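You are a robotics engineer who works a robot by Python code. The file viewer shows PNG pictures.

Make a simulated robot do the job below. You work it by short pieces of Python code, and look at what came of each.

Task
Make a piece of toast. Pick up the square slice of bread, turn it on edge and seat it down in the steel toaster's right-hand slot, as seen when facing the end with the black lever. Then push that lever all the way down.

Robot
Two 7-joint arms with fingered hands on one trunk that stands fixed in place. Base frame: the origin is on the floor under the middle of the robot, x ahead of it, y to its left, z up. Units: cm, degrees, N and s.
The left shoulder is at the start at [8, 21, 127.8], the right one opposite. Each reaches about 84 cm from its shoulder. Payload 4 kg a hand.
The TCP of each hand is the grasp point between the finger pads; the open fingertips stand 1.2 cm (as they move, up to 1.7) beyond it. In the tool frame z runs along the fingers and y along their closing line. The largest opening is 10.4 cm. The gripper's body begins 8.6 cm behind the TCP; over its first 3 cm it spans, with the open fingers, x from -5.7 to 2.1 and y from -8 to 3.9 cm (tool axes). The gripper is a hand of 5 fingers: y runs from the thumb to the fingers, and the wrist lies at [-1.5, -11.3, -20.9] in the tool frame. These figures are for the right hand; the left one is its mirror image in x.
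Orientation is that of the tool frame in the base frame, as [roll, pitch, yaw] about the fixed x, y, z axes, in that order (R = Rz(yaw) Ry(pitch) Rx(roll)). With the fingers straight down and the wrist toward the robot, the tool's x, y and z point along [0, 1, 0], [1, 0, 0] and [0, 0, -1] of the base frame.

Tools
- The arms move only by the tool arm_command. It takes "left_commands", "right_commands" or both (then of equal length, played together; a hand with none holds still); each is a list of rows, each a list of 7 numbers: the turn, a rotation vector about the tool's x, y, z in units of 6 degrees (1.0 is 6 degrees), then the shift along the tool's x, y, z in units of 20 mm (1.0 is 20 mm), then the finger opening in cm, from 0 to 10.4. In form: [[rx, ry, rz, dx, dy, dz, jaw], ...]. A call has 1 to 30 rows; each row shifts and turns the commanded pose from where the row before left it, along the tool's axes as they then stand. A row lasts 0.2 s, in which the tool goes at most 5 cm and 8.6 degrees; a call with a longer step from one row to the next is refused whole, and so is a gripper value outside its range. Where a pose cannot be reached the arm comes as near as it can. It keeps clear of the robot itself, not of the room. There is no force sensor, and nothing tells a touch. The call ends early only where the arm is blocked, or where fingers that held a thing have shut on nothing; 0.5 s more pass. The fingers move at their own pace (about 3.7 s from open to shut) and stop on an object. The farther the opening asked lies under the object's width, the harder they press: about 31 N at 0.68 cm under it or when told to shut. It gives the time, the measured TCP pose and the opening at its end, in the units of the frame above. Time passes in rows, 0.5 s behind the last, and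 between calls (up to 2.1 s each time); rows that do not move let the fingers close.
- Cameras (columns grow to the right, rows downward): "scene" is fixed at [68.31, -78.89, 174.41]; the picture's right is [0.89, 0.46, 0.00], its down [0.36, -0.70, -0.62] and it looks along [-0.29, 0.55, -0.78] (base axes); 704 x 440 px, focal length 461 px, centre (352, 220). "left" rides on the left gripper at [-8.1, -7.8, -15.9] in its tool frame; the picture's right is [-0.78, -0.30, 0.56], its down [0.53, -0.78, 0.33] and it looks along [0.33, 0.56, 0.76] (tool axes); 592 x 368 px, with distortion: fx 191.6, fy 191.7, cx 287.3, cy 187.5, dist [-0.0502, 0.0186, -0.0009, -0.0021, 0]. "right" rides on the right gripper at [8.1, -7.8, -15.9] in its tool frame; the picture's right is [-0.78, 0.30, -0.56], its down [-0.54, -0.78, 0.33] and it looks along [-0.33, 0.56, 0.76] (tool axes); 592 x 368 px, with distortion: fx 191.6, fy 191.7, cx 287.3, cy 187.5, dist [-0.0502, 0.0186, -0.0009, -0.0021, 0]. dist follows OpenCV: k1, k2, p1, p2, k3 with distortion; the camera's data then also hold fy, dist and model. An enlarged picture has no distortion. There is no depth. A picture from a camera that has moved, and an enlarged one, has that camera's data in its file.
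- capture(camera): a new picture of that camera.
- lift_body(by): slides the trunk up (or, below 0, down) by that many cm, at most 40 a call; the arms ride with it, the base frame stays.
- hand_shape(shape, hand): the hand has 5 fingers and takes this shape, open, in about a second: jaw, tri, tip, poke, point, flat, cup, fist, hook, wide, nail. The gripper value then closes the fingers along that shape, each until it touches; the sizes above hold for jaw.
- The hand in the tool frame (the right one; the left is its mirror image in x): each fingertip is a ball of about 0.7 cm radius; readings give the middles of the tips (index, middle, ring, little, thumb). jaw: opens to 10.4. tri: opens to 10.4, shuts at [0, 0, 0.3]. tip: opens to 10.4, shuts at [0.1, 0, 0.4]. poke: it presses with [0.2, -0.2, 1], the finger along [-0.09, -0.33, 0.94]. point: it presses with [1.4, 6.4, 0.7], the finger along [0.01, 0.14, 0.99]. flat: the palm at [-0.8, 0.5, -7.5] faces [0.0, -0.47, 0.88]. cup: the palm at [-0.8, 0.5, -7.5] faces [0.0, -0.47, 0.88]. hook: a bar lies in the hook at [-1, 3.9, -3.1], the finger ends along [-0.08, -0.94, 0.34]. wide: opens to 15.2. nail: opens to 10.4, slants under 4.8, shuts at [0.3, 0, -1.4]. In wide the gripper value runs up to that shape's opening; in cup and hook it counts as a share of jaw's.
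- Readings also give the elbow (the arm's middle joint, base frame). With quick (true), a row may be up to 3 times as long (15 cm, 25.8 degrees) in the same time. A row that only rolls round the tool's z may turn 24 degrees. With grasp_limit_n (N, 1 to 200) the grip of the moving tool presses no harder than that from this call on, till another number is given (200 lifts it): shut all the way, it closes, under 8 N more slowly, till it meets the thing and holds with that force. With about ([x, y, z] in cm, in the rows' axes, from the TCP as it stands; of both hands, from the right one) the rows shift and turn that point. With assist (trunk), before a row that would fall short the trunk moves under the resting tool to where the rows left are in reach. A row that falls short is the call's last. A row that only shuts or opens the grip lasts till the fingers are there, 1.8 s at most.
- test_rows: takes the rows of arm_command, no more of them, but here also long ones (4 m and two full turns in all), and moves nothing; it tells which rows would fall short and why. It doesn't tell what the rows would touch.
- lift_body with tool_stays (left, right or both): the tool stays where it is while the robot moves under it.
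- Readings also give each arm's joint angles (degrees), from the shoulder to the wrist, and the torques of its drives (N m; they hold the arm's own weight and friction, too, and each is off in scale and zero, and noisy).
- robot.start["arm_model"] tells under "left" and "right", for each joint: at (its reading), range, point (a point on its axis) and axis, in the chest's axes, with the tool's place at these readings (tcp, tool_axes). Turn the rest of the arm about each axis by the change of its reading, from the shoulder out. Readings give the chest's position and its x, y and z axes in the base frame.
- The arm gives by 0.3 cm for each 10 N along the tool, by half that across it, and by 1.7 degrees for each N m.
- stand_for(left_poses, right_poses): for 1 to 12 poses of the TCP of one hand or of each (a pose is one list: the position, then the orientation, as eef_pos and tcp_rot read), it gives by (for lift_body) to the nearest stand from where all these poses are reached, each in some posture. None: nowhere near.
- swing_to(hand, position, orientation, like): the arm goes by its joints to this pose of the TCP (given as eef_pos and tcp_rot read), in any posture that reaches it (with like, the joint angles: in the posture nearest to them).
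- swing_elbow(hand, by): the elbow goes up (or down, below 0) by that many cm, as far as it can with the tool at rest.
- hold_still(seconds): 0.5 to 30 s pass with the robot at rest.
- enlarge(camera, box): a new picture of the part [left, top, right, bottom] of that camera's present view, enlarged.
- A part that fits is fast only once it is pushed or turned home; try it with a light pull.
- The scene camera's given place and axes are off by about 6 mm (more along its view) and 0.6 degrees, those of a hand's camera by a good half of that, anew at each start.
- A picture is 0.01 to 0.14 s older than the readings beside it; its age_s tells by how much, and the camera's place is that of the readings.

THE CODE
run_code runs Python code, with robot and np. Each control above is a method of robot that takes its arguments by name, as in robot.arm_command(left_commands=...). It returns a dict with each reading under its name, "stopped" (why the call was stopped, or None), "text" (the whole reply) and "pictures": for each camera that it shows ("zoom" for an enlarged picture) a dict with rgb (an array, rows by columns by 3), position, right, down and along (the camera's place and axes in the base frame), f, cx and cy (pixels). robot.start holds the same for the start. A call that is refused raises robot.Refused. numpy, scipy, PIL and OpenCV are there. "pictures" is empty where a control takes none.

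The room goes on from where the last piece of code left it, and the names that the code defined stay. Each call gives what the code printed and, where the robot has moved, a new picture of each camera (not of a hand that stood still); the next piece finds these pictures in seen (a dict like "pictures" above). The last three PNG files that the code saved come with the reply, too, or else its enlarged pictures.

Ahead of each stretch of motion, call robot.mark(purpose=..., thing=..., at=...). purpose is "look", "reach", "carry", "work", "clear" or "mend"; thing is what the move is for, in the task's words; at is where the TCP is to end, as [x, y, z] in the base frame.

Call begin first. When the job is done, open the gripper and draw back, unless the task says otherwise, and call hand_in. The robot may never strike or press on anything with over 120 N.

Request:
begin()

```text
The code runs in /workdir/runs/start0.
time: 0.0
left_eef_pos: [42.32, -6.6, 127.75]
left_tcp_rot: [-179.9, -0.1, 89.9]
left_gripper_width: 10.34
left_shape: jaw
left_fingertips: [[-0.63, 5.78, 0.39], [1.11, 5.91, 0.4], [2.82, 6.07, 0.06], [4.28, 5.76, -1.93], [0.01, -5.9, 0.23]]
left_joint angles: [-1.7, 108.6, -63.6, 88.2, 68.6, -115.3, 80.5]
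left_joint torques: [-0.83, 12.65, 2.98, -1.07, -0.78, -0.14, 0.15]
left_elbow: [36.74, 21.9, 136.69]
right_eef_pos: [33.95, -41.26, 131.34]
right_tcp_rot: [-180.0, -0.1, 90.1]
right_gripper_width: 10.36
right_shape: jaw
right_fingertips: [[0.61, 5.84, 0.31], [-1.1, 5.88, 0.41], [-2.84, 5.88, 0.01], [-4.26, 5.68, -1.86], [0.03, -5.88, 0.21]]
right_joint angles: [85.8, 91.3, -27.7, 99.4, 92.7, -115.3, 13.8]
right_joint torques: [-0.12, 9.92, 2.91, -0.99, -0.21, 0.64, -0.02]
right_elbow: [9.19, -50.96, 126.7]
trunk travel left (down, up): [-65.3, 18.7]
chest position: [0.24, -0.19, 127.64]
chest axes: [[1.0, 0.0, -0.0021], [0.0, 1.0, 0.0015], [0.0021, -0.0015, 1.0]]
at 0 s; pictures: scene, right, left
```

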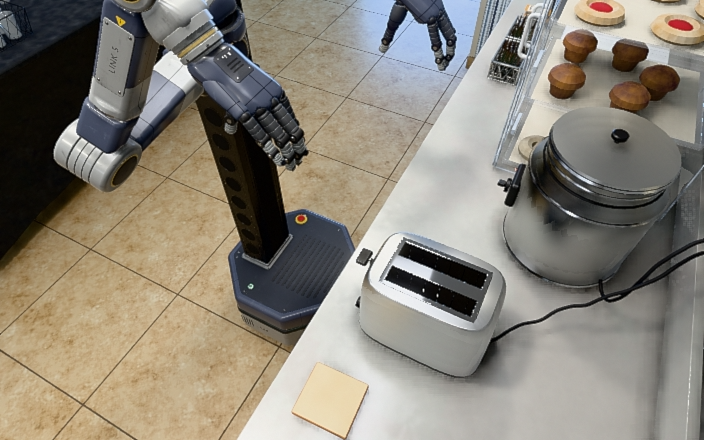

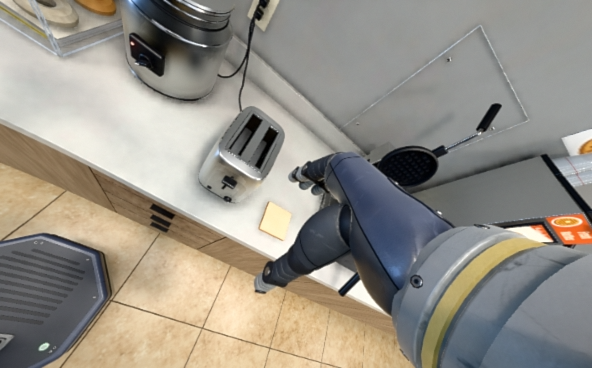

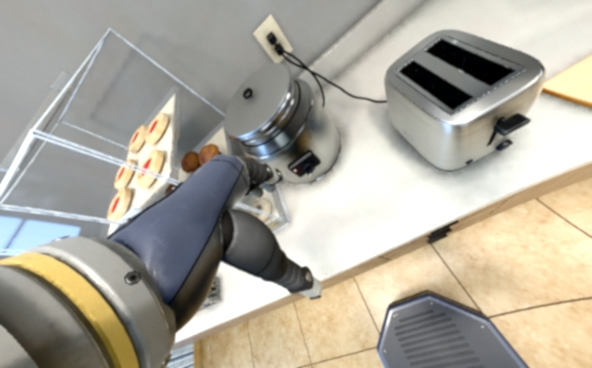

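```python
import json
print(robot.start.keys())
for k,v in robot.start.items():
    if k not in ('pictures','text'): print(k, v)
for c,p in robot.start['pictures'].items():
    print(c,{k:(v if k!='rgb' else v.shape) for k,v in p.items()})
z1=robot.enlarge(camera='scene',box=[335,215,525,385])
z2=robot.enlarge(camera='scene',box=[270,345,390,440])
z3=robot.enlarge(camera='right',box=[180,90,330,260])
for z in (z1,z2,z3):
    print(z['text'])
    print({k:(v if k!='rgb' else v.shape) for k,v in z['pictures']['zoom'].items()})
```

```text
dict_keys(['stopped', 'text', 'time', 'left_eef_pos', 'left_tcp_rot', 'left_gripper_width', 'left_shape', 'left_fingertips', 'left_joint angles', 'left_joint torques', 'left_elbow', 'right_eef_pos', 'right_tcp_rot', 'right_gripper_width', 'right_shape', 'right_fingertips', 'right_joint angles', 'right_joint torques', 'right_elbow', 'trunk travel left (down, up)', 'chest position', 'chest axes', 'pictures', 'arm_model'])
stopped None
time 0.0
left_eef_pos [42.32, -6.6, 127.75]
left_tcp_rot [-179.9, -0.1, 89.9]
left_gripper_width 10.34
left_shape jaw
left_fingertips [[-0.63, 5.78, 0.39], [1.11, 5.91, 0.4], [2.82, 6.07, 0.06], [4.28, 5.76, -1.93], [0.01, -5.9, 0.23]]
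left_joint angles [-1.7, 108.6, -63.6, 88.2, 68.6, -115.3, 80.5]
left_joint torques [-0.83, 12.65, 2.98, -1.07, -0.78, -0.14, 0.15]
left_elbow [36.74, 21.9, 136.69]
right_eef_pos [33.95, -41.26, 131.34]
right_tcp_rot [-180.0, -0.1, 90.1]
right_gripper_width 10.36
right_shape jaw
right_fingertips [[0.61, 5.84, 0.31], [-1.1, 5.88, 0.41], [-2.84, 5.88, 0.01], [-4.26, 5.68, -1.86], [0.03, -5.88, 0.21]]
right_joint angles [85.8, 91.3, -27.7, 99.4, 92.7, -115.3, 13.8]
right_joint torques [-0.12, 9.92, 2.91, -0.99, -0.21, 0.64, -0.02]
right_elbow [9.19, -50.96, 126.7]
trunk travel left (down, up) [-65.3, 18.7]
chest position [0.24, -0.19, 127.64]
chest axes [[1.0, 0.0, -0.0021], [0.0, 1.0, 0.0015], [0.0021, -0.0015, 1.0]]
arm_model {'left': {'at': [-1.71, 108.59, -63.58, 88.16, 68.57, -115.35, 80.46], 'range': [[-107.0, 107.0], [-66.0, 124.0], [-147.0, 147.0], [2.0, 147.0], [-164.0, 164.0], [-115.0, 115.0], [-172.0, 172.0]], 'point': [[7.72, 21.21, 6.99], [7.73, 21.2, -0.01], [16.25, 20.95, 2.88], [36.47, 22.14, 8.77], [33.23, 13.59, 12.32], [30.4, -4.58, 21.15], [34.63, -4.58, 15.57]], 'axis': [[-0.0021, 0.0015, 1.0], [-0.0298, -0.9996, 0.0015], [-0.9467, 0.0277, -0.3209], [0.2739, -0.4546, -0.8475], [0.139, 0.8907, -0.4329], [-0.7857, -0.1669, -0.5956], [-0.6042, 0.0009, 0.7968]], 'slides': [False, False, False, False, False, False, False], 'tcp': [41.81, -6.1, 0.26], 'tool_axes': [[-0.0004, 1.0, -0.0014], [1.0, 0.0004, 0.003], [0.003, -0.0014, -1.0]]}, 'right': {'at': [85.78, 91.27, -27.66, 99.38, 92.74, -115.29, 13.75], 'range': [[-107.0, 107.0], [-66.0, 124.0], [-147.0, 147.0], [2.0, 147.0], [-164.0, 164.0], [-115.0, 115.0], [-172.0, 172.0]], 'point': [[7.72, -20.79, 7.06], [7.73, -20.8, 0.06], [8.39, -29.78, 0.27], [9.02, -50.82, -1.0], [12.96, -46.79, 7.02], [21.97, -42.37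, 24.78], [26.2, -42.38, 19.21]], 'axis': [[0.0021, -0.0015, -1.0], [-0.9973, -0.0736, -0.002], [0.0735, -0.997, 0.0238], [-0.885, -0.0542, 0.4623], [0.4415, 0.2169, 0.8706], [0.1896, -0.971, 0.1457], [0.6043, -0.0015, -0.7968]], 'slides': [False, False, False, False, False, False, False], 'tcp': [33.38, -40.91, 3.89], 'tool_axes': [[-0.0002, 1.0, -0.0021], [1.0, 0.0002, 0.0031], [0.0031, -0.0021, -1.0]]}}
scene {'position': array([ 68.31, -78.89, 174.41]), 'right': array([0.8893, 0.4573, 0.    ]), 'down': array([ 0.3575, -0.6951, -0.6237]), 'along': array([-0.2852,  0.5546, -0.7817]), 'f': 460.6, 'cx': 352.0, 'cy': 220.0, 'age_s': 0.102, 'rgb': (440, 704, 3)}
right {'position': array([ 26.18, -33.1 , 147.26]), 'right': array([ 0.2965, -0.7762,  0.5565]), 'down': array([-0.7766, -0.5352, -0.3326]), 'along': array([ 0.5559, -0.3335, -0.7614]), 'f': 191.6, 'cx': 287.3, 'cy': 187.5, 'fy': 191.7, 'dist': array([-0.0502,  0.0186, -0.0009, -0.0021,  0.    ]), 'model': 'radial', 'age_s': 0.113, 'rgb': (368, 592, 3)}
left {'position': array([ 34.62, -14.72, 143.59]), 'right': array([-0.2968, -0.7756, -0.5571]), 'down': array([-0.7774,  0.5351, -0.3308]), 'along': array([ 0.5547,  0.3348, -0.7617]), 'f': 191.6, 'cx': 287.3, 'cy': 187.5, 'fy': 191.7, 'dist': array([-0.0502,  0.0186, -0.0009, -0.0021,  0.    ]), 'model': 'radial', 'age_s': 0.109, 'rgb': (368, 592, 3)}
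2.59 times; it has an f, cx and cy of its own
{'position': array([ 68.31, -78.89, 174.41]), 'right': array([0.8893, 0.4573, 0.    ]), 'down': array([ 0.3575, -0.6951, -0.6237]), 'along': array([-0.2852,  0.5546, -0.7817]), 'f': 1192.0, 'cx': 150.1, 'cy': 12.9, 'age_s': 0.102, 'rgb': (440, 704, 3)}
4.63 times; it has an f, cx and cy of its own
{'position': array([ 68.31, -78.89, 174.41]), 'right': array([0.8893, 0.4573, 0.    ]), 'down': array([ 0.3575, -0.6951, -0.6237]), 'along': array([-0.2852,  0.5546, -0.7817]), 'f': 2133.1, 'cx': 453.9, 'cy': -578.9, 'age_s': 0.102, 'rgb': (440, 704, 3)}
2.16 times; it has an f, cx and cy of its own
{'position': array([ 26.18, -33.1 , 147.26]), 'right': array([ 0.2965, -0.7762,  0.5565]), 'down': array([-0.7766, -0.5352, -0.3326]), 'along': array([ 0.5559, -0.3335, -0.7614]), 'f': 413.1, 'cx': 366.8, 'cy': 213.9, 'age_s': 0.113, 'rgb': (373, 592, 3)}
at 0 s; pictures: 002_zoom.png, 003_zoom.png, 004_zoom.png
```

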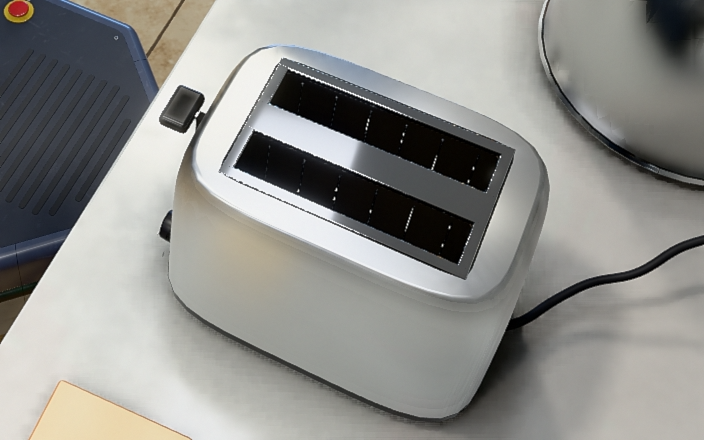

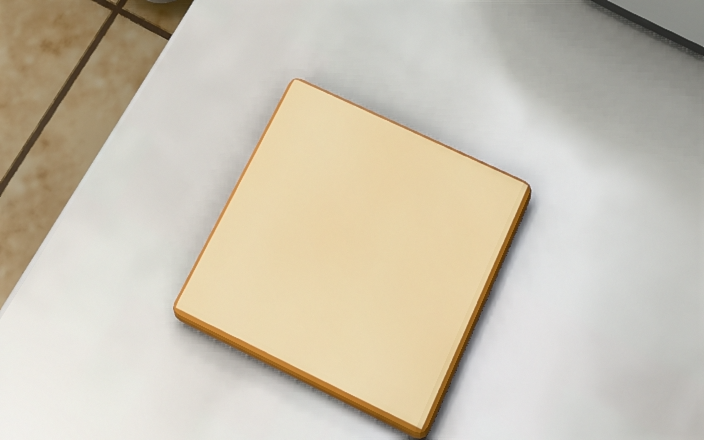

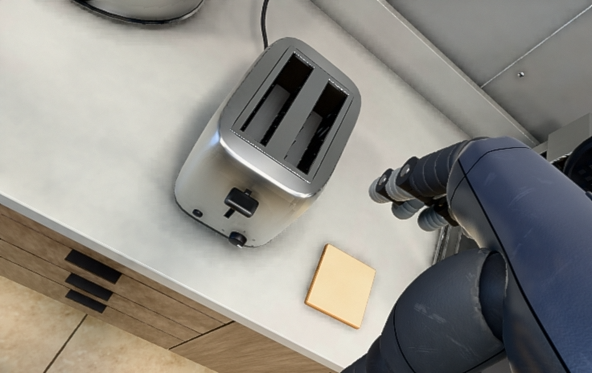

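```python
from PIL import Image
import cv2
zs_t=z1['pictures']['zoom']; zs_b=z2['pictures']['zoom']
zr_t=robot.enlarge(camera='right',box=[190,100,295,210])['pictures']['zoom']
zr_b=robot.enlarge(camera='right',box=[235,190,320,250])['pictures']['zoom']
zl_t=robot.enlarge(camera='left',box=[380,20,592,180])['pictures']['zoom']
for z in (zr_t,zr_b,zl_t):
    print({k:(v if k!='rgb' else v.shape) for k,v in z.items()})
```

```text
{'position': array([ 26.18, -33.1 , 147.26]), 'right': array([ 0.2965, -0.7762,  0.5565]), 'down': array([-0.7766, -0.5352, -0.3326]), 'along': array([ 0.5559, -0.3335, -0.7614]), 'f': 640.4, 'cx': 447.8, 'cy': 297.0, 'age_s': 0.113, 'rgb': (373, 592, 3)}
{'position': array([ 26.18, -33.1 , 147.26]), 'right': array([ 0.2965, -0.7762,  0.5565]), 'down': array([-0.7766, -0.5352, -0.3326]), 'along': array([ 0.5559, -0.3335, -0.7614]), 'f': 1183.1, 'cx': 356.6, 'cy': -15.8, 'age_s': 0.113, 'rgb': (373, 592, 3)}
{'position': array([ 34.62, -14.72, 143.59]), 'right': array([-0.2968, -0.7756, -0.5571]), 'down': array([-0.7774,  0.5351, -0.3308]), 'along': array([ 0.5547,  0.3348, -0.7617]), 'f': 431.5, 'cx': -109.6, 'cy': 389.1, 'age_s': 0.109, 'rgb': (373, 592, 3)}
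at 0 s; pictures: 005_zoom.png, 006_zoom.png, 007_zoom.png
```

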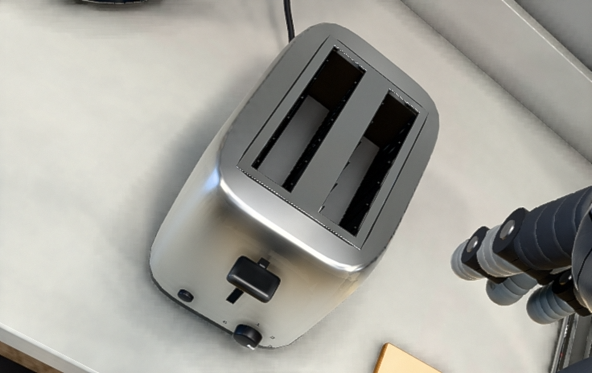

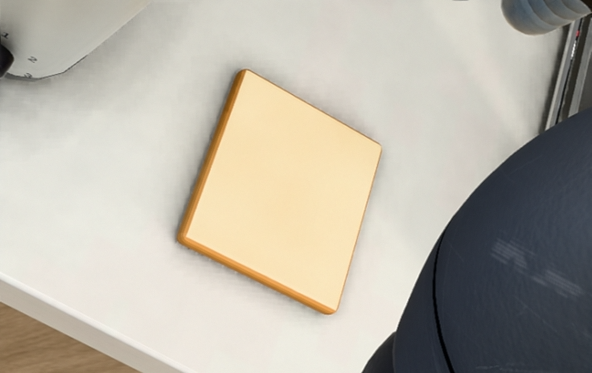

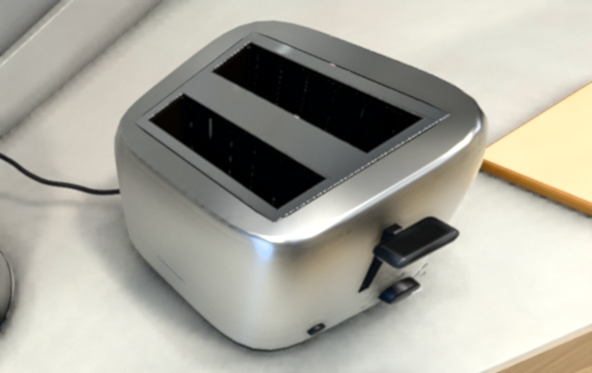

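```python
def ray(p,u,v):
    if 'dist' in p:
        K=np.array([[p['f'],0,p['cx']],[0,p['fy'],p['cy']],[0,0,1]])
        x,y=cv2.undistortPoints(np.array([[[u,v]]],float),K,np.array(p['dist']))[0,0]
    else:
        x=(u-p['cx'])/p['f']; y=(v-p['cy'])/p['f']
    d=p['along']+x*p['right']+y*p['down']
    return np.array(p['position'],float), d/np.linalg.norm(d)
def tri(*obs):
    A=np.zeros((3,3));b=np.zeros(3);rs=[]
    for p,u,v in obs:
        o,d=ray(p,u,v);M=np.eye(3)-np.outer(d,d);A+=M;b+=M@o;rs.append((o,M))
    X=np.linalg.solve(A,b)
    return X,[round(float(np.linalg.norm(M@(X-o))),2) for o,M in rs]
def onz(p,u,v,z):
    o,d=ray(p,u,v);return o+d*(z-o[2])/d[2]
def proj(p,X):
    d=np.array(X,float)-p['position']
    x=d@p['right']/(d@p['along']);y=d@p['down']/(d@p['along'])
    if 'dist' in p:
        k1,k2,p1,p2,k3=p['dist'];r2=x*x+y*y;c=1+k1*r2+k2*r2*r2
        x,y=x*c+2*p1*x*y+p2*(r2+2*x*x),y*c+p1*(r2+2*y*y)+2*p2*x*y
    return np.array([p['cx']+p['f']*x,p['cy']+p.get('fy',p['f'])*y])
np.set_printoptions(precision=2,suppress=True)
T={'LF':((283,59),(237,167),(276,221)),'RF':((219,173),(359,250),(451,114)),'RB':((466,279),(428,112),(254,32)),'LB':((516,149),(329,36),(135,123))}
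for k,(a,b,c) in T.items():
    print(k,tri((zs_t,*a),(zr_t,*b),(zl_t,*c)),tri((zr_t,*b),(zl_t,*c)),tri((zs_t,*a),(zr_t,*b)))
B={'LF':((295,78),(185,236)),'LB':((531,185),(246,69)),'RB':((424,432),(382,146)),'RF':((173,308),(336,311))}
for k,(a,b) in B.items():
    print(k,tri((zs_b,*a),(zr_b,*b)))
print('lever',tri((zs_t,181,105),(zr_t,255,276),(zl_t,419,236)))
```

```text
LF (array([ 53.6 , -31.89, 108.41]), [0.71, 0.19, 0.72]) (array([ 52.48, -31.77, 109.67]), [0.08, 0.08]) (array([ 53.99, -31.51, 108.02]), [0.29, 0.29])
RF (array([ 53.5 , -42.12, 108.54]), [0.76, 0.16, 0.77]) (array([ 52.33, -41.63, 109.86]), [0.1, 0.1]) (array([ 53.9 , -41.85, 108.16]), [0.32, 0.32])
RB (array([ 69.91, -42.11, 108.63]), [0.66, 0.23, 0.77]) (array([ 68.01, -41.5 , 110.05]), [0.13, 0.13]) (array([ 70.36, -41.78, 108.37]), [0.23, 0.23])
LB (array([ 70.  , -31.77, 108.41]), [0.66, 0.27, 0.67]) (array([ 68.28, -31.62, 109.67]), [0.03, 0.03]) (array([ 70.4 , -31.35, 108.09]), [0.29, 0.29])
LF (array([ 47.57, -53.17,  91.85]), [0.38, 0.38])
LB (array([ 57.78, -52.68,  91.79]), [0.38, 0.38])
RB (array([ 58.23, -62.37,  91.86]), [0.35, 0.35])
RF (array([ 47.97, -62.84,  91.98]), [0.33, 0.33])
lever (array([ 48.35, -36.97, 106.12]), [0.71, 0.2, 0.73])
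at 0 s; pictures: none, as the robot has not moved
```

```python
def onx(p,u,v,x):
    o,d=ray(p,u,v);return o+d*(x-o[0])/d[0]
def ony(p,u,v,y):
    o,d=ray(p,u,v);return o+d*(y-o[1])/d[1]
zr_s=robot.enlarge(camera='right',box=[212,105,292,172])['pictures']['zoom']
zs_h=robot.enlarge(camera='scene',box=[205,100,325,180])['pictures']['zoom']
zs_l=robot.enlarge(camera='scene',box=[360,0,477,75])['pictures']['zoom']
```

```text
at 0 s; pictures: 008_zoom.png, 009_zoom.png, 010_zoom.png
```

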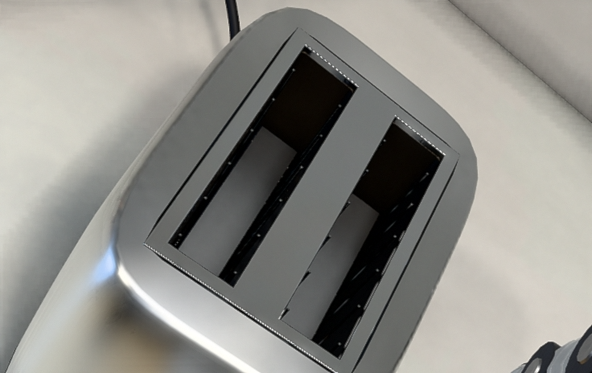

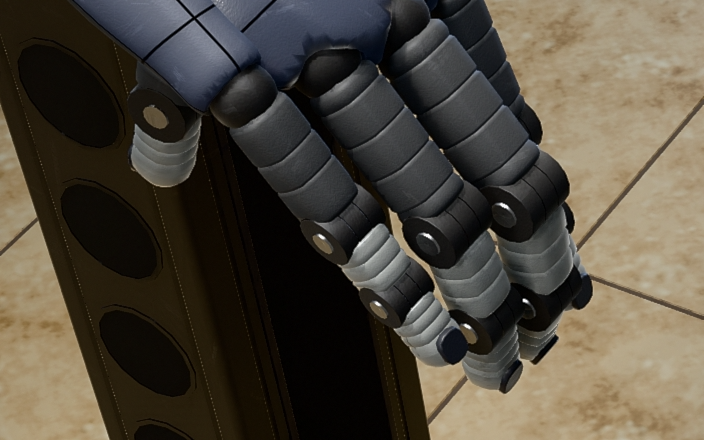

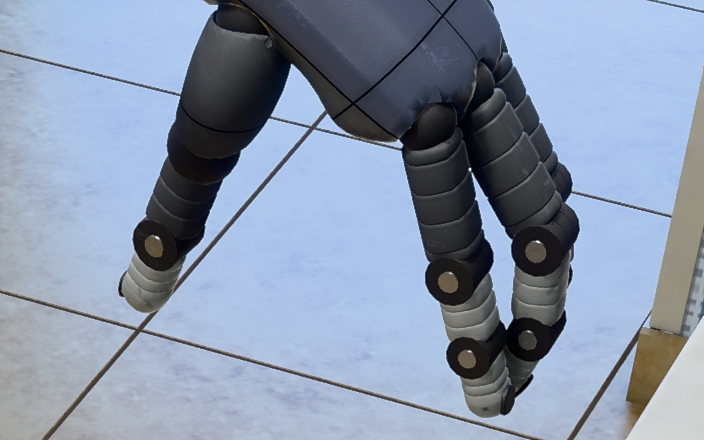

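```python
zr_f=robot.enlarge(camera='right',box=[265,145,360,206])['pictures']['zoom']
zr_th=robot.enlarge(camera='right',box=[225,245,320,306])['pictures']['zoom']
zl_b=robot.enlarge(camera='left',box=[510,50,592,115])['pictures']['zoom']
```

```text
at 0 s; pictures: 011_zoom.png, 012_zoom.png, 013_zoom.png
```

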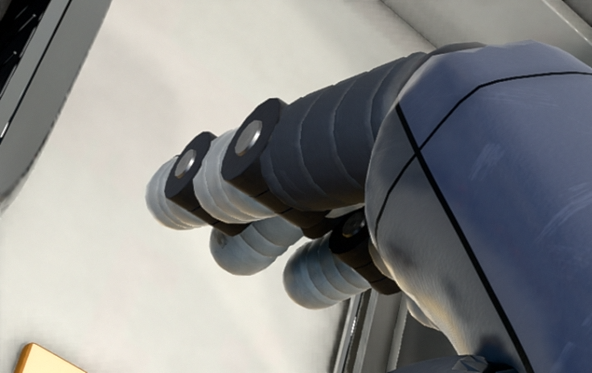

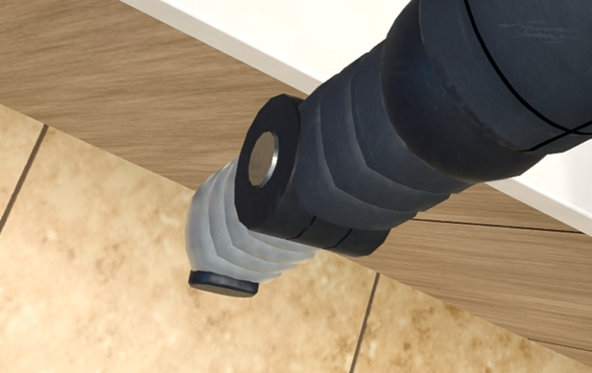

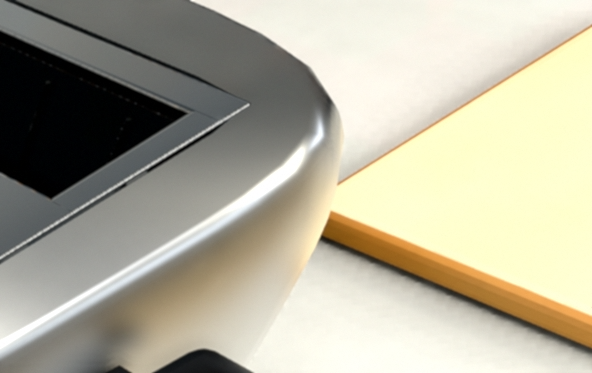

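```python
from scipy.spatial.transform import Rotation as Rot
def Rof(rpy): return Rot.from_euler('xyz',rpy,degrees=True).as_matrix()
zt=108.5
print('right slot (right cam)',[onz(zr_s,*q,zt) for q in [(279,319),(341,359),(445,154),(395,116)]])
print('left slot (right cam)',[onz(zr_s,*q,zt) for q in [(167,243),(233,287),(358,86),(305,45)]])
print('right slot (scene)',[onz(zs_t,*q,zt) for q in [(252,130),(233,167),(459,265),(476,224)]])
xb=onz(zr_s,305,45,zt)[0]
print('floor',onx(zr_s,262,127,xb),onx(zr_s,297,152,xb),onx(zr_s,379,213,xb))
# bread thickness
p=onz(zl_b,460,262,91.9);print(p,ony(zl_b,447,286,p[1]))
p=onz(zr_b,262,274,91.9);print(p,onx(zr_b,254,280,p[0]))
p=onz(zs_b,300,370,91.9);print(p,ony(zs_b,297,379,p[1]))
sc=robot.start['pictures']['scene']
print('edge',[onz(sc,*q,90.8) for q in [(238,439),(350,262),(468,70)]])
# fingertips vs. cameras
R0=Rof(robot.start['right_tcp_rot']);P0=np.array(robot.start['right_eef_pos'])
for t in robot.start['right_fingertips']:
    X=P0+R0@np.array(t);print(t,proj(zr_f,X),proj(zr_th,X),proj(zs_h,X))
RL=Rof(robot.start['left_tcp_rot']);PL=np.array(robot.start['left_eef_pos'])
for t in robot.start['left_fingertips']:
    X=PL+RL@np.array(t);print(t,proj(zs_l,X))
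```

```text
right slot (right cam) [array([ 54.14, -38.04, 108.5 ]), array([ 54.26, -41.33, 108.5 ]), array([ 69.29, -41.21, 108.5 ]), array([ 69.17, -37.95, 108.5 ])]
left slot (right cam) [array([ 54.1 , -32.41, 108.5 ]), array([ 54.16, -35.66, 108.5 ]), array([ 69.2 , -35.58, 108.5 ]), array([ 69.12, -32.34, 108.5 ])]
right slot (scene) [array([ 54.7 , -37.81, 108.5 ]), array([ 54.77, -40.94, 108.5 ]), array([ 69.82, -40.94, 108.5 ]), array([ 69.88, -37.78, 108.5 ])]
floor [ 69.12 -32.85 101.83] [ 69.12 -35.12 101.92] [ 69.12 -40.76 101.98]
[ 52.14 -53.84  91.9 ] [ 51.98 -53.84  90.8 ]
[ 47.51 -58.21  91.9 ] [ 47.51 -58.5   90.57]
[ 53.48 -62.34  91.9 ] [ 53.25 -62.34  90.28]
edge [array([ 42.31, -70.29,  90.8 ]), array([ 42.74, -30.11,  90.8 ]), array([42.64, 50.61, 90.8 ])]
[0.61, 5.84, 0.31] [185.05 201.05] [ 427.22 -398.05] [515.28 270.41]
[-1.1, 5.88, 0.41] [248.17 248.75] [ 488.73 -351.57] [480.64 316.41]
[-2.84, 5.88, 0.01] [324.92 288.44] [ 563.52 -312.89] [440.44 349.17]
[-4.26, 5.68, -1.86] [442.01 305.08] [ 677.63 -296.68] [390.37 327.03]
[0.03, -5.88, 0.21] [-10.9  856.65] [236.27 240.83] [119.89 140.95]
[-0.63, 5.78, 0.39] [447.56 381.92]
[1.11, 5.91, 0.4] [471.79 354.53]
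[2.82, 6.07, 0.06] [497.81 318.32]
[4.28, 5.76, -1.93] [514.94 233.77]
[0.01, -5.9, 0.23] [110.07 270.14]
at 0 s; pictures: none, as the robot has not moved
```

```python
def crop(p,box,s,name,marks=()):
    im=Image.fromarray(p['rgb']).crop(box).resize(((box[2]-box[0])*s,(box[3]-box[1])*s),Image.BICUBIC)
    a=np.array(im)
    for m in marks:
        cv2.drawMarker(a,(int(round((m[0]-box[0])*s)),int(round((m[1]-box[1])*s))),(255,0,0),cv2.MARKER_CROSS,10,1)
    if name: Image.fromarray(a).save(name)
    return a
def tiles(items,name,h=20,s=6,n=4):
    T=[crop(p,(int(u)-h,int(v)-h,int(u)+h,int(v)+h),s,None,[(u,v)]) for p,u,v in items]
    while len(T)%n: T.append(np.zeros_like(T[0]))
    Image.fromarray(np.vstack([np.hstack(T[i:i+n]) for i in range(0,len(T),n)])).save(name)
tiles([(zs_b,*B[k][0]) for k in B]+[(zr_b,*B[k][1]) for k in B],'a.png')
tiles([(zs_t,*T[k][0]) for k in T]+[(zr_s,145,244),(zr_t,359,250),(zr_s,460,154),(zr_s,298,28)]+[(zl_t,*T[k][2]) for k in T],'b.png')
```

```text
at 0 s; pictures: a.png, b.png
```

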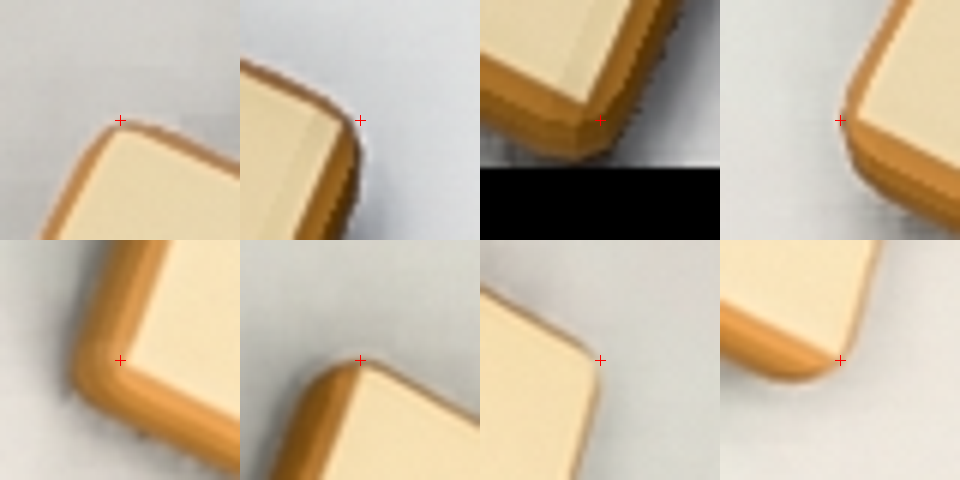

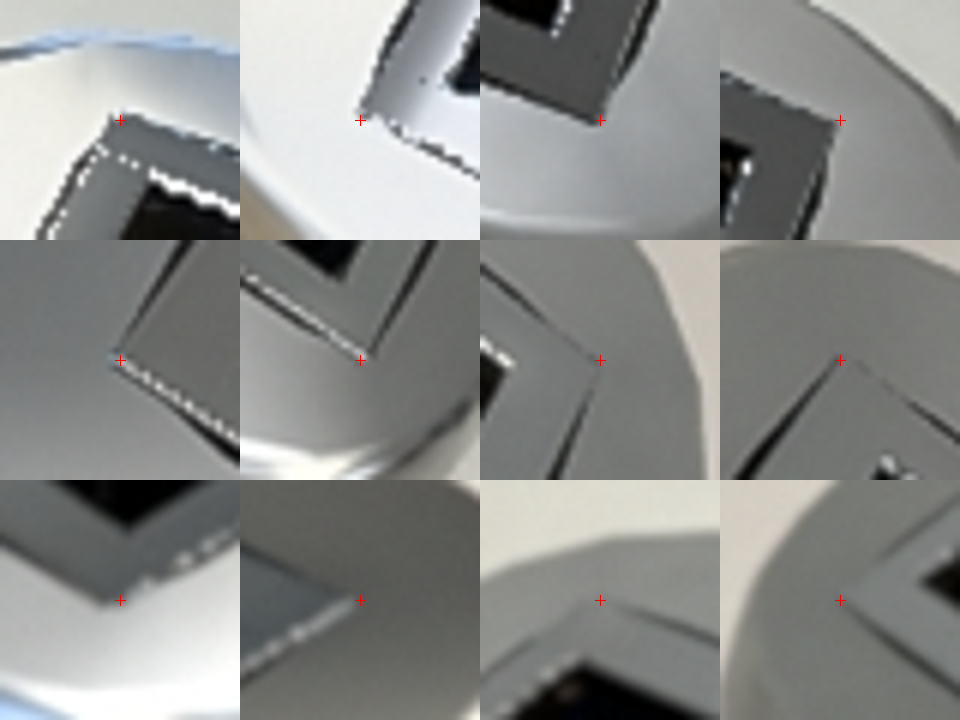

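```python
from scipy.optimize import least_squares
def corr(p,c):
    A=np.stack([p['right'],p['down'],p['along']],1)
    q=dict(p);q['position']=p['position']+A@c[:3]
    A2=A@Rot.from_rotvec(np.radians(c[3:])).as_matrix()
    q['right'],q['down'],q['along']=A2.T
    return q
OBS=[] # cam, pic, name, u, v, sigma px
def add(cam,p,d,s=0.8):
    for k,(u,v) in d.items(): OBS.append((cam,p,k,u,v,s))
add(0,zs_b,dict(bLF=(294.7,79.3),bLB=(528,184.7),bRB=(421.7,429),bRF=(175.8,307.6)),1.2)
add(1,zr_b,dict(bLF=(186.5,236.2),bLB=(246.3,69.8),bRB=(381.5,146),bRF=(335.8,310.3)))
add(0,zs_t,dict(tLF=(282.3,57.8),tRF=(219.3,172.3),tRB=(466,279.8),tLB=(515.6,149.5)))
add(1,zr_s,dict(tLF=(143.5,243.8),tRB=(460.5,154.5),tLB=(298.5,27)));add(1,zr_t,dict(tRF=(360,250.5)))
add(2,zl_t,dict(tLF=(274,222.3),tRF=(451.3,114),tRB=(253.7,31.5),tLB=(134.5,123)))
KN=[] # cam,pic,X,u,v,sigma cm
ft=np.array([[0.6,5.85,0.3],[-1.1,5.9,0.4],[-2.82,5.95,0],[-4.28,5.7,-1.9],[0,-5.9,0.2]])
for i,uv in ((4,(163,158)),(3,(438,338)),(2,(493,366))): KN.append((0,zs_h,P0+R0@ft[i],*uv,0.15))
for i,uv in ((4,(145,290)),(0,(485,395))): KN.append((0,zs_l,PL+RL@(ft[i]*[-1,1,1]),*uv,0.15))
for i,uv in ((0,(181,194)),(1,(243,242)),(2,(317,276))): KN.append((1,zr_f,P0+R0@ft[i],*uv,0.12))
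def BA():
    names=sorted({o[2] for o in OBS})
    X0=[]
    for n in names:
        X0.append(tri(*[(o[1],o[3],o[4]) for o in OBS if o[2]==n])[0])
    sig=np.array([[.4,.4,.7,.4,.4,.4],[.22,.22,.35,.22,.22,.22],[.22,.22,.35,.22,.22,.22]])
    def res(x):
        C=x[:18].reshape(3,6);X=dict(zip(names,x[18:].reshape(-1,3)))
        r=list((C/sig).ravel())
        for cam,p,k,u,v,s in OBS: r+=list((proj(corr(p,C[cam]),X[k])-[u,v])/s)
        for cam,p,Y,u,v,s in KN: r+=list((proj(corr(p,C[cam]),Y)-[u,v])/(s*p['f']/((Y-p['position'])@p['along'])))
        for g in 'bt':
            zs=np.array([X[n][2] for n in names if n[0]==g]);r+=list((zs-zs.mean())/0.03)
        return np.array(r)
    s=least_squares(res,np.r_[np.zeros(18),np.ravel(X0)])
    cov=np.linalg.inv(s.jac.T@s.jac);sd=np.sqrt(np.diag(cov))
    C=s.x[:18].reshape(3,6);X=dict(zip(names,s.x[18:].reshape(-1,3)))
    print('chi2',2*s.cost,len(s.fun)-len(s.x));print(C)
    for n,d in zip(names,sd[18:].reshape(-1,3)): print(n,X[n],d)
    return C,X
C,X=BA()
print(np.linalg.norm(X['bLF']-X['bLB']),np.linalg.norm(X['bRF']-X['bRB']),np.linalg.norm(X['bLF']-X['bRF']),np.linalg.norm(X['bLB']-X['bRB']))
```

```text
chi2 15.40038972686563 40
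[[-0.63  0.08 -0.29  0.34 -0.38  0.05]
 [ 0.09  0.03 -0.29 -0.24  0.    0.11]
 [-0.07 -0.04  0.17 -0.03 -0.17 -0.19]]
bLB [ 56.78 -52.89  92.52] [0.16 0.14 0.29]
bLF [ 46.75 -53.41  92.52] [0.13 0.14 0.29]
bRB [ 57.26 -62.46  92.52] [0.17 0.17 0.3 ]
bRF [ 47.2  -62.95  92.52] [0.14 0.18 0.29]
tLB [ 69.36 -31.76 108.88] [0.17 0.12 0.18]
tLF [ 53.01 -31.78 108.88] [0.1  0.1  0.18]
tRB [ 69.4  -42.08 108.9 ] [0.17 0.11 0.18]
tRF [ 53.02 -42.11 108.89] [0.11 0.1  0.18]
10.042971801930113 10.068921489934992 9.556894656250451 9.576945611619717
at 0 s; pictures: none, as the robot has not moved
```

```python
AM=robot.start['arm_model']['right']
CH=np.array(robot.start['chest position']);CA=np.array(robot.start['chest axes']).T
def fk(q,ch=None,full=False):
    ch=CH if ch is None else ch
    R=np.eye(3);t=np.zeros(3);pts=[]
    for i in range(7):
        a=np.array(AM['axis'][i]);a/=np.linalg.norm(a);p=np.array(AM['point'][i])
        pts.append(ch+CA@(R@p+t))
        Ri=Rot.from_rotvec(a*np.radians(q[i]-AM['at'][i])).as_matrix()
        t=t+R@(p-Ri@p);R=R@Ri
    P=ch+CA@(R@np.array(AM['tcp'])+t);RR=CA@R@np.array(AM['tool_axes']).T
    return (P,RR,pts) if full else (P,RR)
rng_=np.array(AM['range'])
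def ik(P,R,q0,ch=None,w=0.003):
    q0=np.clip(q0,rng_[:,0]+.01,rng_[:,1]-.01)
    def f(q):
        p,r=fk(q,ch);return np.r_[p-P,np.degrees(Rot.from_matrix(r@R.T).as_rotvec())*0.5,w*(q-q0)]
    s=least_squares(f,q0,bounds=(rng_[:,0],rng_[:,1]))
    return s.x,np.linalg.norm(s.fun[:6])
def Rax(a,d): return Rot.from_rotvec(np.radians(d)*np.array(a,float)).as_matrix()
Rdown=np.array([[0,1,0],[1,0,0],[0,0,-1.]]).T
q0=np.array(robot.start['right_joint angles']);print(fk(q0,full=True))
def interp(Pa,Ra,Pb,Rb,n):
    rv=Rot.from_matrix(Ra.T@Rb).as_rotvec()
    return [(Pa+(Pb-Pa)*s,Ra@Rot.from_rotvec(rv*s).as_matrix()) for s in np.arange(1,n+1)/n]
def rows_of(P,R,poses,jaws):
    rows=[]
    if np.isscalar(jaws): jaws=[jaws]*len(poses)
    for (p,r),j in zip(poses,jaws):
        rows.append([*(np.degrees(Rot.from_matrix(R.T@r).as_rotvec())/6),*(R.T@(p-P)/2),j]);P,R=p,r
    return [[float(x) for x in r] for r in rows]
phi=6
Rg=Rax([0,0,1],2.8)@Rax([1,0,0],phi)@Rdown
Ri=Rax([1,0,0],-90+phi)@Rdown
way=[(P0,R0),(np.array([52.1,-60.7,99]),Rg),(np.array([52.1,-60.7,92.4]),Rg),(np.array([52.1,-60.7,105]),Rg),(np.array([60,-39.7,120]),Ri),(np.array([60,-39.7,110.7]),Ri)]
q=q0.copy()
for a,b in zip(way[:-1],way[1:]):
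    for p,r in interp(*a,*b,8): q,e=ik(p,r,q)
    pts=fk(q,full=True)[2];print(b[0],q,round(e,2),'elbow',pts[3],'wrist',pts[5])
t=robot.test_rows(right_commands=rows_of(P0,R0,way[1:],10.4));print(t['text'])
```

```text
(array([ 33.62, -41.12, 131.39]), array([[ 0.,  1.,  0.],
       [ 1., -0., -0.],
       [-0.,  0., -1.]]), [array([  7.97, -20.99, 134.65]), array([  7.97, -20.99, 127.65]), array([  8.63, -29.97, 127.85]), array([  9.25, -51.01, 126.56]), array([ 13.21, -46.99, 134.57]), array([ 22.27, -42.58, 152.31]), array([ 26.48, -42.59, 146.73])])
[ 52.1 -60.7  99. ] [ 66.79  68.33 -46.61  37.57  72.45 -72.34 -44.42] 0.0 elbow [ 17.43 -46.72 115.29] wrist [ 40.95 -64.92 119.65]
[ 52.1 -60.7  92.4] [ 64.44  64.2  -46.32  30.44  73.1  -65.94 -51.72] 0.0 elbow [ 18.06 -45.44 113.35] wrist [ 40.95 -64.93 113.05]
[ 52.1 -60.7 105. ] [ 67.38  73.56 -45.84  40.19  73.14 -77.74 -39.84] 0.0 elbow [ 17.56 -47.74 117.82] wrist [ 40.95 -64.93 125.65]
[ 60.  -39.7 120. ] [ 40.8   80.85 -88.42  86.6   -4.54 -98.5    3.3 ] 0.0 elbow [ 29.08 -41.85 122.82] wrist [ 48.65 -19.05 123.68]
[ 60.  -39.7 110.7] [ 40.28  71.57 -96.52  81.51 -11.72 -95.67  12.99] 0.0 elbow [ 28.45 -40.95 118.38] wrist [ 48.65 -19.05 114.38]
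every row is in reach
right fingertips at the last pose, as now bent (base frame): [[65.6, -39.9, 110.2], [65.7, -40.2, 111.9], [65.7, -40.0, 113.6], [65.6, -38.3, 115.3], [53.9, -39.9, 110.8]]
at 0 s; pictures: scene
```

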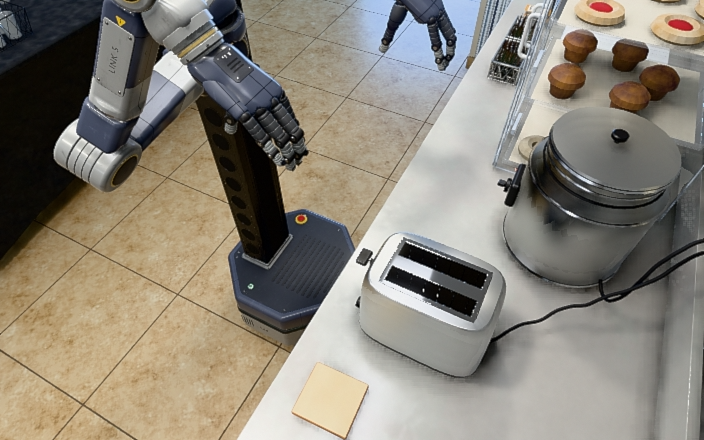

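```python
S=corr(robot.start['pictures']['scene'],C[0]);Rr=corr(robot.start['pictures']['right'],C[1]);L=corr(robot.start['pictures']['left'],C[2])
print('lid knob',tri((S,620,135),(L,248,94)))
print('pot knob',tri((S,505,184),(L,303,167),(Rr,143,60)))
print('pot base',[onz(S,*q,91.3) for q in [(504,240),(530,273),(575,287),(610,280)]])
print('toaster base',[onz(corr(zs_t,C[0]),*q,91.3) for q in [(172,290),(200,323),(300,378),(400,415),(455,420)]])
print('toaster base L',[onz(corr(zl_t,C[2]),*q,91.3) for q in [(135,255),(190,305),(250,348),(320,335)]])
print('waffle',onz(corr(zr_b,C[1]),548,125,91.3),onz(corr(zr_b,C[1]),568,25,91.3))
print('lever',tri((corr(zs_t,C[0]),181,105),(corr(zr_t,C[1]),255,276),(corr(zl_t,C[2]),419,236)))
zz=corr(zr_s,C[1])
print('right slot',[onz(zz,*q,108.88) for q in [(279,319),(341,359),(445,154),(395,116)]])
print('right slot (scene)',[onz(corr(zs_t,C[0]),*q,108.88) for q in [(252,130),(233,167),(459,265),(476,224)]])
a=robot.enlarge(camera='right',box=[290,90,592,320])
a=robot.enlarge(camera='left',box=[470,100,550,160]);zl_l=a['pictures']['zoom']
a=robot.enlarge(camera='right',box=[195,160,265,210]);zr_l=a['pictures']['zoom']
```

```text
lid knob (array([ 80.37,  -3.85, 121.65]), [0.09, 0.09])
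pot knob (array([ 65.74,  -4.01, 103.19]), [0.75, 1.07, 0.32])
pot base [array([69.42, -9.48, 91.3 ]), array([ 76.72, -15.51,  91.3 ]), array([ 85.83, -14.66,  91.3 ]), array([92.01, -9.58, 91.3 ])]
toaster base [array([ 50.34, -43.06,  91.3 ]), array([ 53.38, -44.47,  91.3 ]), array([ 61.61, -44.96,  91.3 ]), array([ 68.92, -44.21,  91.3 ]), array([ 72.47, -42.78,  91.3 ])]
toaster base L [array([ 68.63, -29.02,  91.3 ]), array([ 59.05, -29.36,  91.3 ]), array([ 51.63, -30.39,  91.3 ]), array([ 49.58, -35.22,  91.3 ])]
waffle [ 66.09 -74.52  91.3 ] [ 74.21 -74.16  91.3 ]
lever (array([ 47.89, -36.96, 106.49]), [0.08, 0.11, 0.09])
right slot [array([ 53.72, -38.12, 108.88]), array([ 53.83, -41.39, 108.88]), array([ 68.74, -41.33, 108.88]), array([ 68.63, -38.08, 108.88])]
right slot (scene) [array([ 53.59, -38.18, 108.88]), array([ 53.67, -41.32, 108.88]), array([ 68.71, -41.33, 108.88]), array([ 68.77, -38.17, 108.88])]
at 0 s; pictures: 016_zoom.png, 017_zoom.png, 018_zoom.png
```

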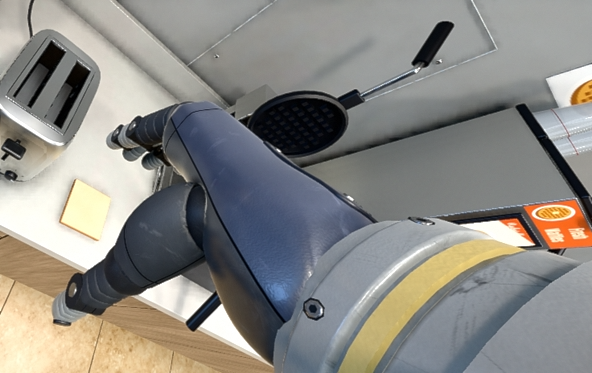

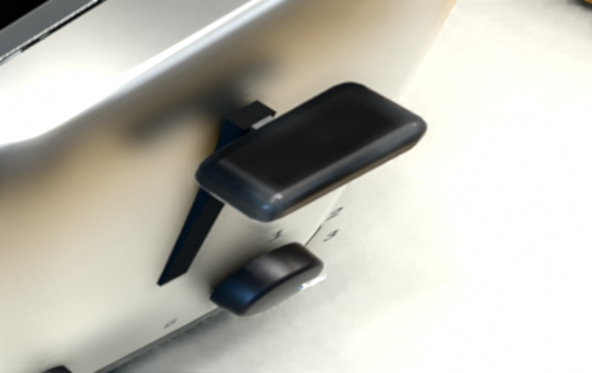

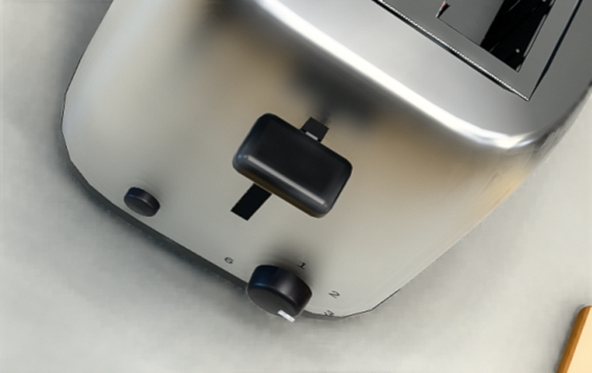

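```python
def smooth(Pa,Ra,Pb,Rb,n):
    rv=Rot.from_matrix(Ra.T@Rb).as_rotvec()
    return [(Pa+(Pb-Pa)*s,Ra@Rot.from_rotvec(rv*s).as_matrix()) for s in (1-np.cos(np.pi*np.arange(1,n+1)/n))/2]
def show(r):
    print(r['stopped'])
    for k in r:
        if k.startswith('right_') or k in('time','chest position','left_eef_pos'): print(' ',k,r[k])
def cur(r): return np.array(r['right_eef_pos']),Rof(r['right_tcp_rot'])
Rg=Rax([0,0,1],2.8)@Rdown
Ppre=np.array([52.15,-60.9,97.0])
robot.mark(purpose='reach',thing='slice of bread',at=[52.15,-60.9,92.4])
r=robot.hand_shape(shape='wide',hand='right');show(r)
Pc,Rc=P0.copy(),Rdown.copy()
def go(poses,jaws,**kw):
    global Pc,Rc,r
    r=robot.arm_command(right_commands=rows_of(Pc,Rc,poses,jaws),**kw)
    Pc,Rc=poses[-1];show(r);print('  cmd',Pc,'err',cur(r)[0]-Pc,np.degrees(Rot.from_matrix(cur(r)[1]@Rc.T).as_rotvec()))
    return r
go(smooth(Pc,Rc,Ppre,Rg,15),list(np.linspace(15.0,11.8,15)));
```

```text
None
  time 0.9
  left_eef_pos [42.28, -6.59, 127.8]
  right_eef_pos [33.91, -41.27, 131.36]
  right_tcp_rot [-180.0, -0.1, 90.1]
  right_gripper_width 15.06
  right_shape wide
  right_fingertips [[0.55, 8.07, -1.35], [-1.09, 8.21, -1.15], [-2.79, 8.19, -1.5], [-4.45, 7.45, -3.4], [-0.08, -8.29, -1.38]]
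  right_joint angles [85.8, 91.3, -27.6, 99.3, 92.8, -115.4, 13.8]
  right_joint torques [-0.14, 9.89, 2.91, -0.94, -0.23, 0.69, -0.02]
  right_elbow [9.19, -50.96, 126.7]
  chest position [0.24, -0.19, 127.64]
None
  time 5.0
  left_eef_pos [42.29, -6.57, 127.76]
  right_eef_pos [52.14, -60.71, 97.21]
  right_tcp_rot [-179.9, -0.1, 92.6]
  right_gripper_width 11.84
  right_shape wide
  right_fingertips [[0.65, 6.65, -0.12], [-1.13, 6.59, -0.02], [-2.71, 6.68, -0.46], [-4.29, 6.39, -2.39], [0.0, -6.63, -0.18]]
  right_joint angles [71.2, 66.3, -56.8, 45.8, 73.7, -65.3, -41.2]
  right_joint torques [0.1, 14.08, 3.11, 4.25, 0.44, 0.39, 0.0]
  right_elbow [15.04, -47.15, 114.75]
  chest position [0.28, -0.31, 127.8]
  cmd [ 52.15 -60.9   97.  ] err [-0.01  0.19  0.21] [ 0.1  0.1 -0.2]
at 5 s; pictures: scene, right
```

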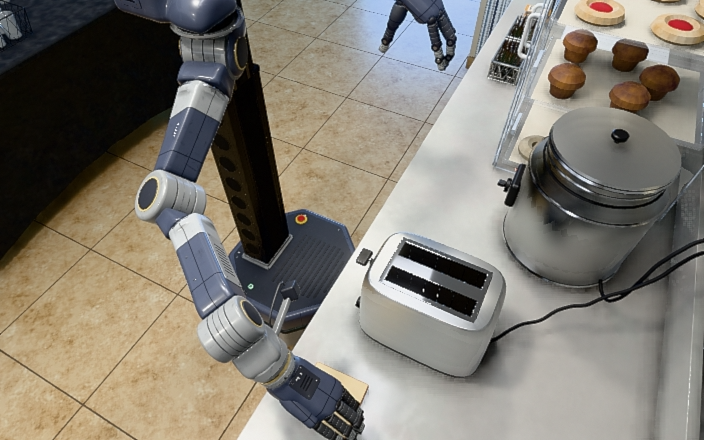

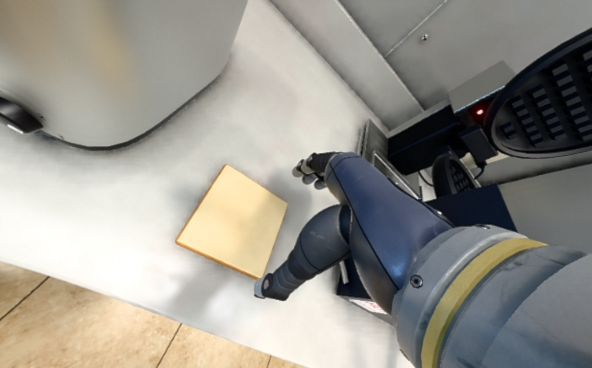

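```python
r2=r
z2b=robot.enlarge(camera='right',box=[165,150,335,305])['pictures']['zoom']
z2s=robot.enlarge(camera='scene',box=[190,270,390,440])['pictures']['zoom']
pp=[proj(corr(z2b,C[1]),X[k]) for k in ('bLF','bLB','bRB','bRF')];print(pp)
tiles([(z2b,*q) for q in pp],'a.png')
Image.fromarray(z2b['rgb']).save('b.png');Image.fromarray(z2s['rgb']).save('c.png')
print({k:v for k,v in z2b.items() if k!='rgb'})
```

```text
[array([126.99, 210.9 ]), array([244.7 ,  30.34]), array([388.41, 123.22]), array([325.93, 300.9 ])]
{'position': array([ 43.86, -53.  , 113.12]), 'right': array([ 0.33, -0.76,  0.55]), 'down': array([-0.75, -0.57, -0.33]), 'along': array([ 0.57, -0.31, -0.76]), 'f': 450.0, 'cx': 385.7, 'cy': 89.2, 'age_s': 0.105}
at 5 s; pictures: a.png, b.png, c.png
```

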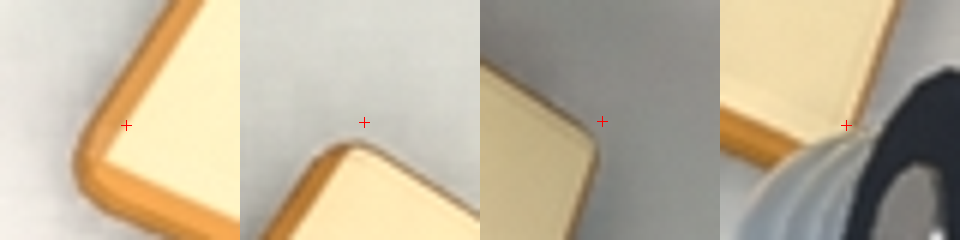

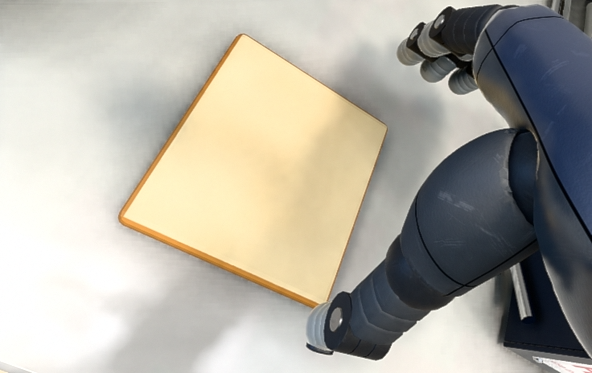

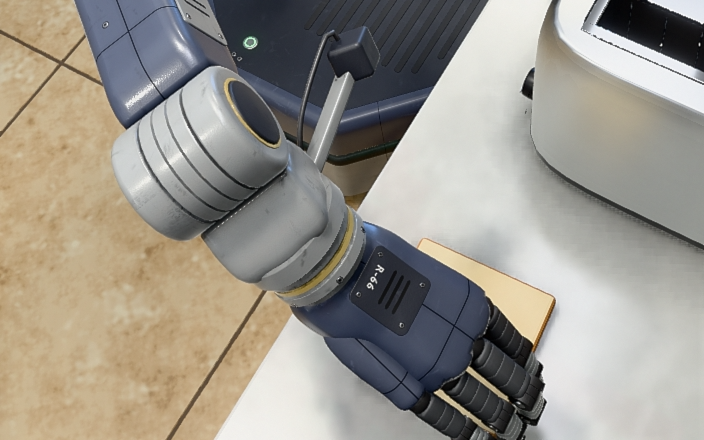

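```python
add(1,z2b,dict(bLF=(123.2,216.7),bLB=(243.2,34.3),bRB=(387.3,126.8),bRF=(323.3,306.3)),0.7)
P2,R2=cur(r2)
C,X=BA()
for t in r2['right_fingertips']: print(proj(corr(z2b,C[1]),P2+R2@np.array(t)),proj(corr(z2s,C[0]),P2+R2@np.array(t)))
z2e=robot.enlarge(camera='right',box=[170,222,260,280])['pictures']['zoom']
z2f=robot.enlarge(camera='right',box=[265,145,360,206])['pictures']['zoom']
a=z2f['rgb'].copy();q=corr(z2f,C[1])
for t in r2['right_fingertips'][:3]:
    Y=P2+R2@np.array(t);c=proj(q,Y);cv2.circle(a,tuple(int(round(x)) for x in c),int(0.7*q['f']/((Y-q['position'])@q['along'])),(255,0,0),1)
Image.fromarray(a).save('a.png')
q=corr(z2e,C[1]);a=z2e['rgb'].copy()
ex=X['bLB']-X['bLF'];ex/=np.linalg.norm(ex)
for s in (0.25,0.45):
  for dz in (0,0.5,1.0,1.5):
    Y=X['bLF']*(1-s)+X['bRF']*s-ex*0.12-[0,0,dz];c=proj(q,Y);cv2.circle(a,tuple(int(round(x)) for x in c),1,(0,0,255),-1)
Image.fromarray(a).resize((1184,746),Image.BICUBIC).save('b.png')
```

```text
chi2 21.525271132905075 48
[[-0.65  0.15 -0.17  0.41 -0.44  0.26]
 [ 0.13 -0.09 -0.28 -0.52 -0.09  0.16]
 [ 0.01 -0.02  0.21  0.01 -0.11 -0.08]]
bLB [ 56.56 -52.93  92.5 ] [0.09 0.07 0.12]
bLF [ 46.53 -53.4   92.51] [0.08 0.07 0.12]
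bRB [ 57.01 -62.47  92.5 ] [0.1  0.08 0.12]
bRF [ 46.96 -62.93  92.51] [0.09 0.08 0.12]
tLB [ 69.22 -31.85 108.83] [0.09 0.08 0.11]
tLF [ 52.92 -31.83 108.84] [0.08 0.07 0.1 ]
tRB [ 69.24 -42.15 108.85] [0.09 0.08 0.11]
tRF [ 52.89 -42.14 108.85] [0.08 0.07 0.1 ]
[410.28  45.33] [538.53 385.03]
[434.73  66.11] [525.77 412.97]
[462.65  78.15] [516.29 437.17]
[510.39  86.21] [500.21 453.07]
[324.78 331.69] [345.64 304.35]
at 5 s; pictures: a.png, b.png
```

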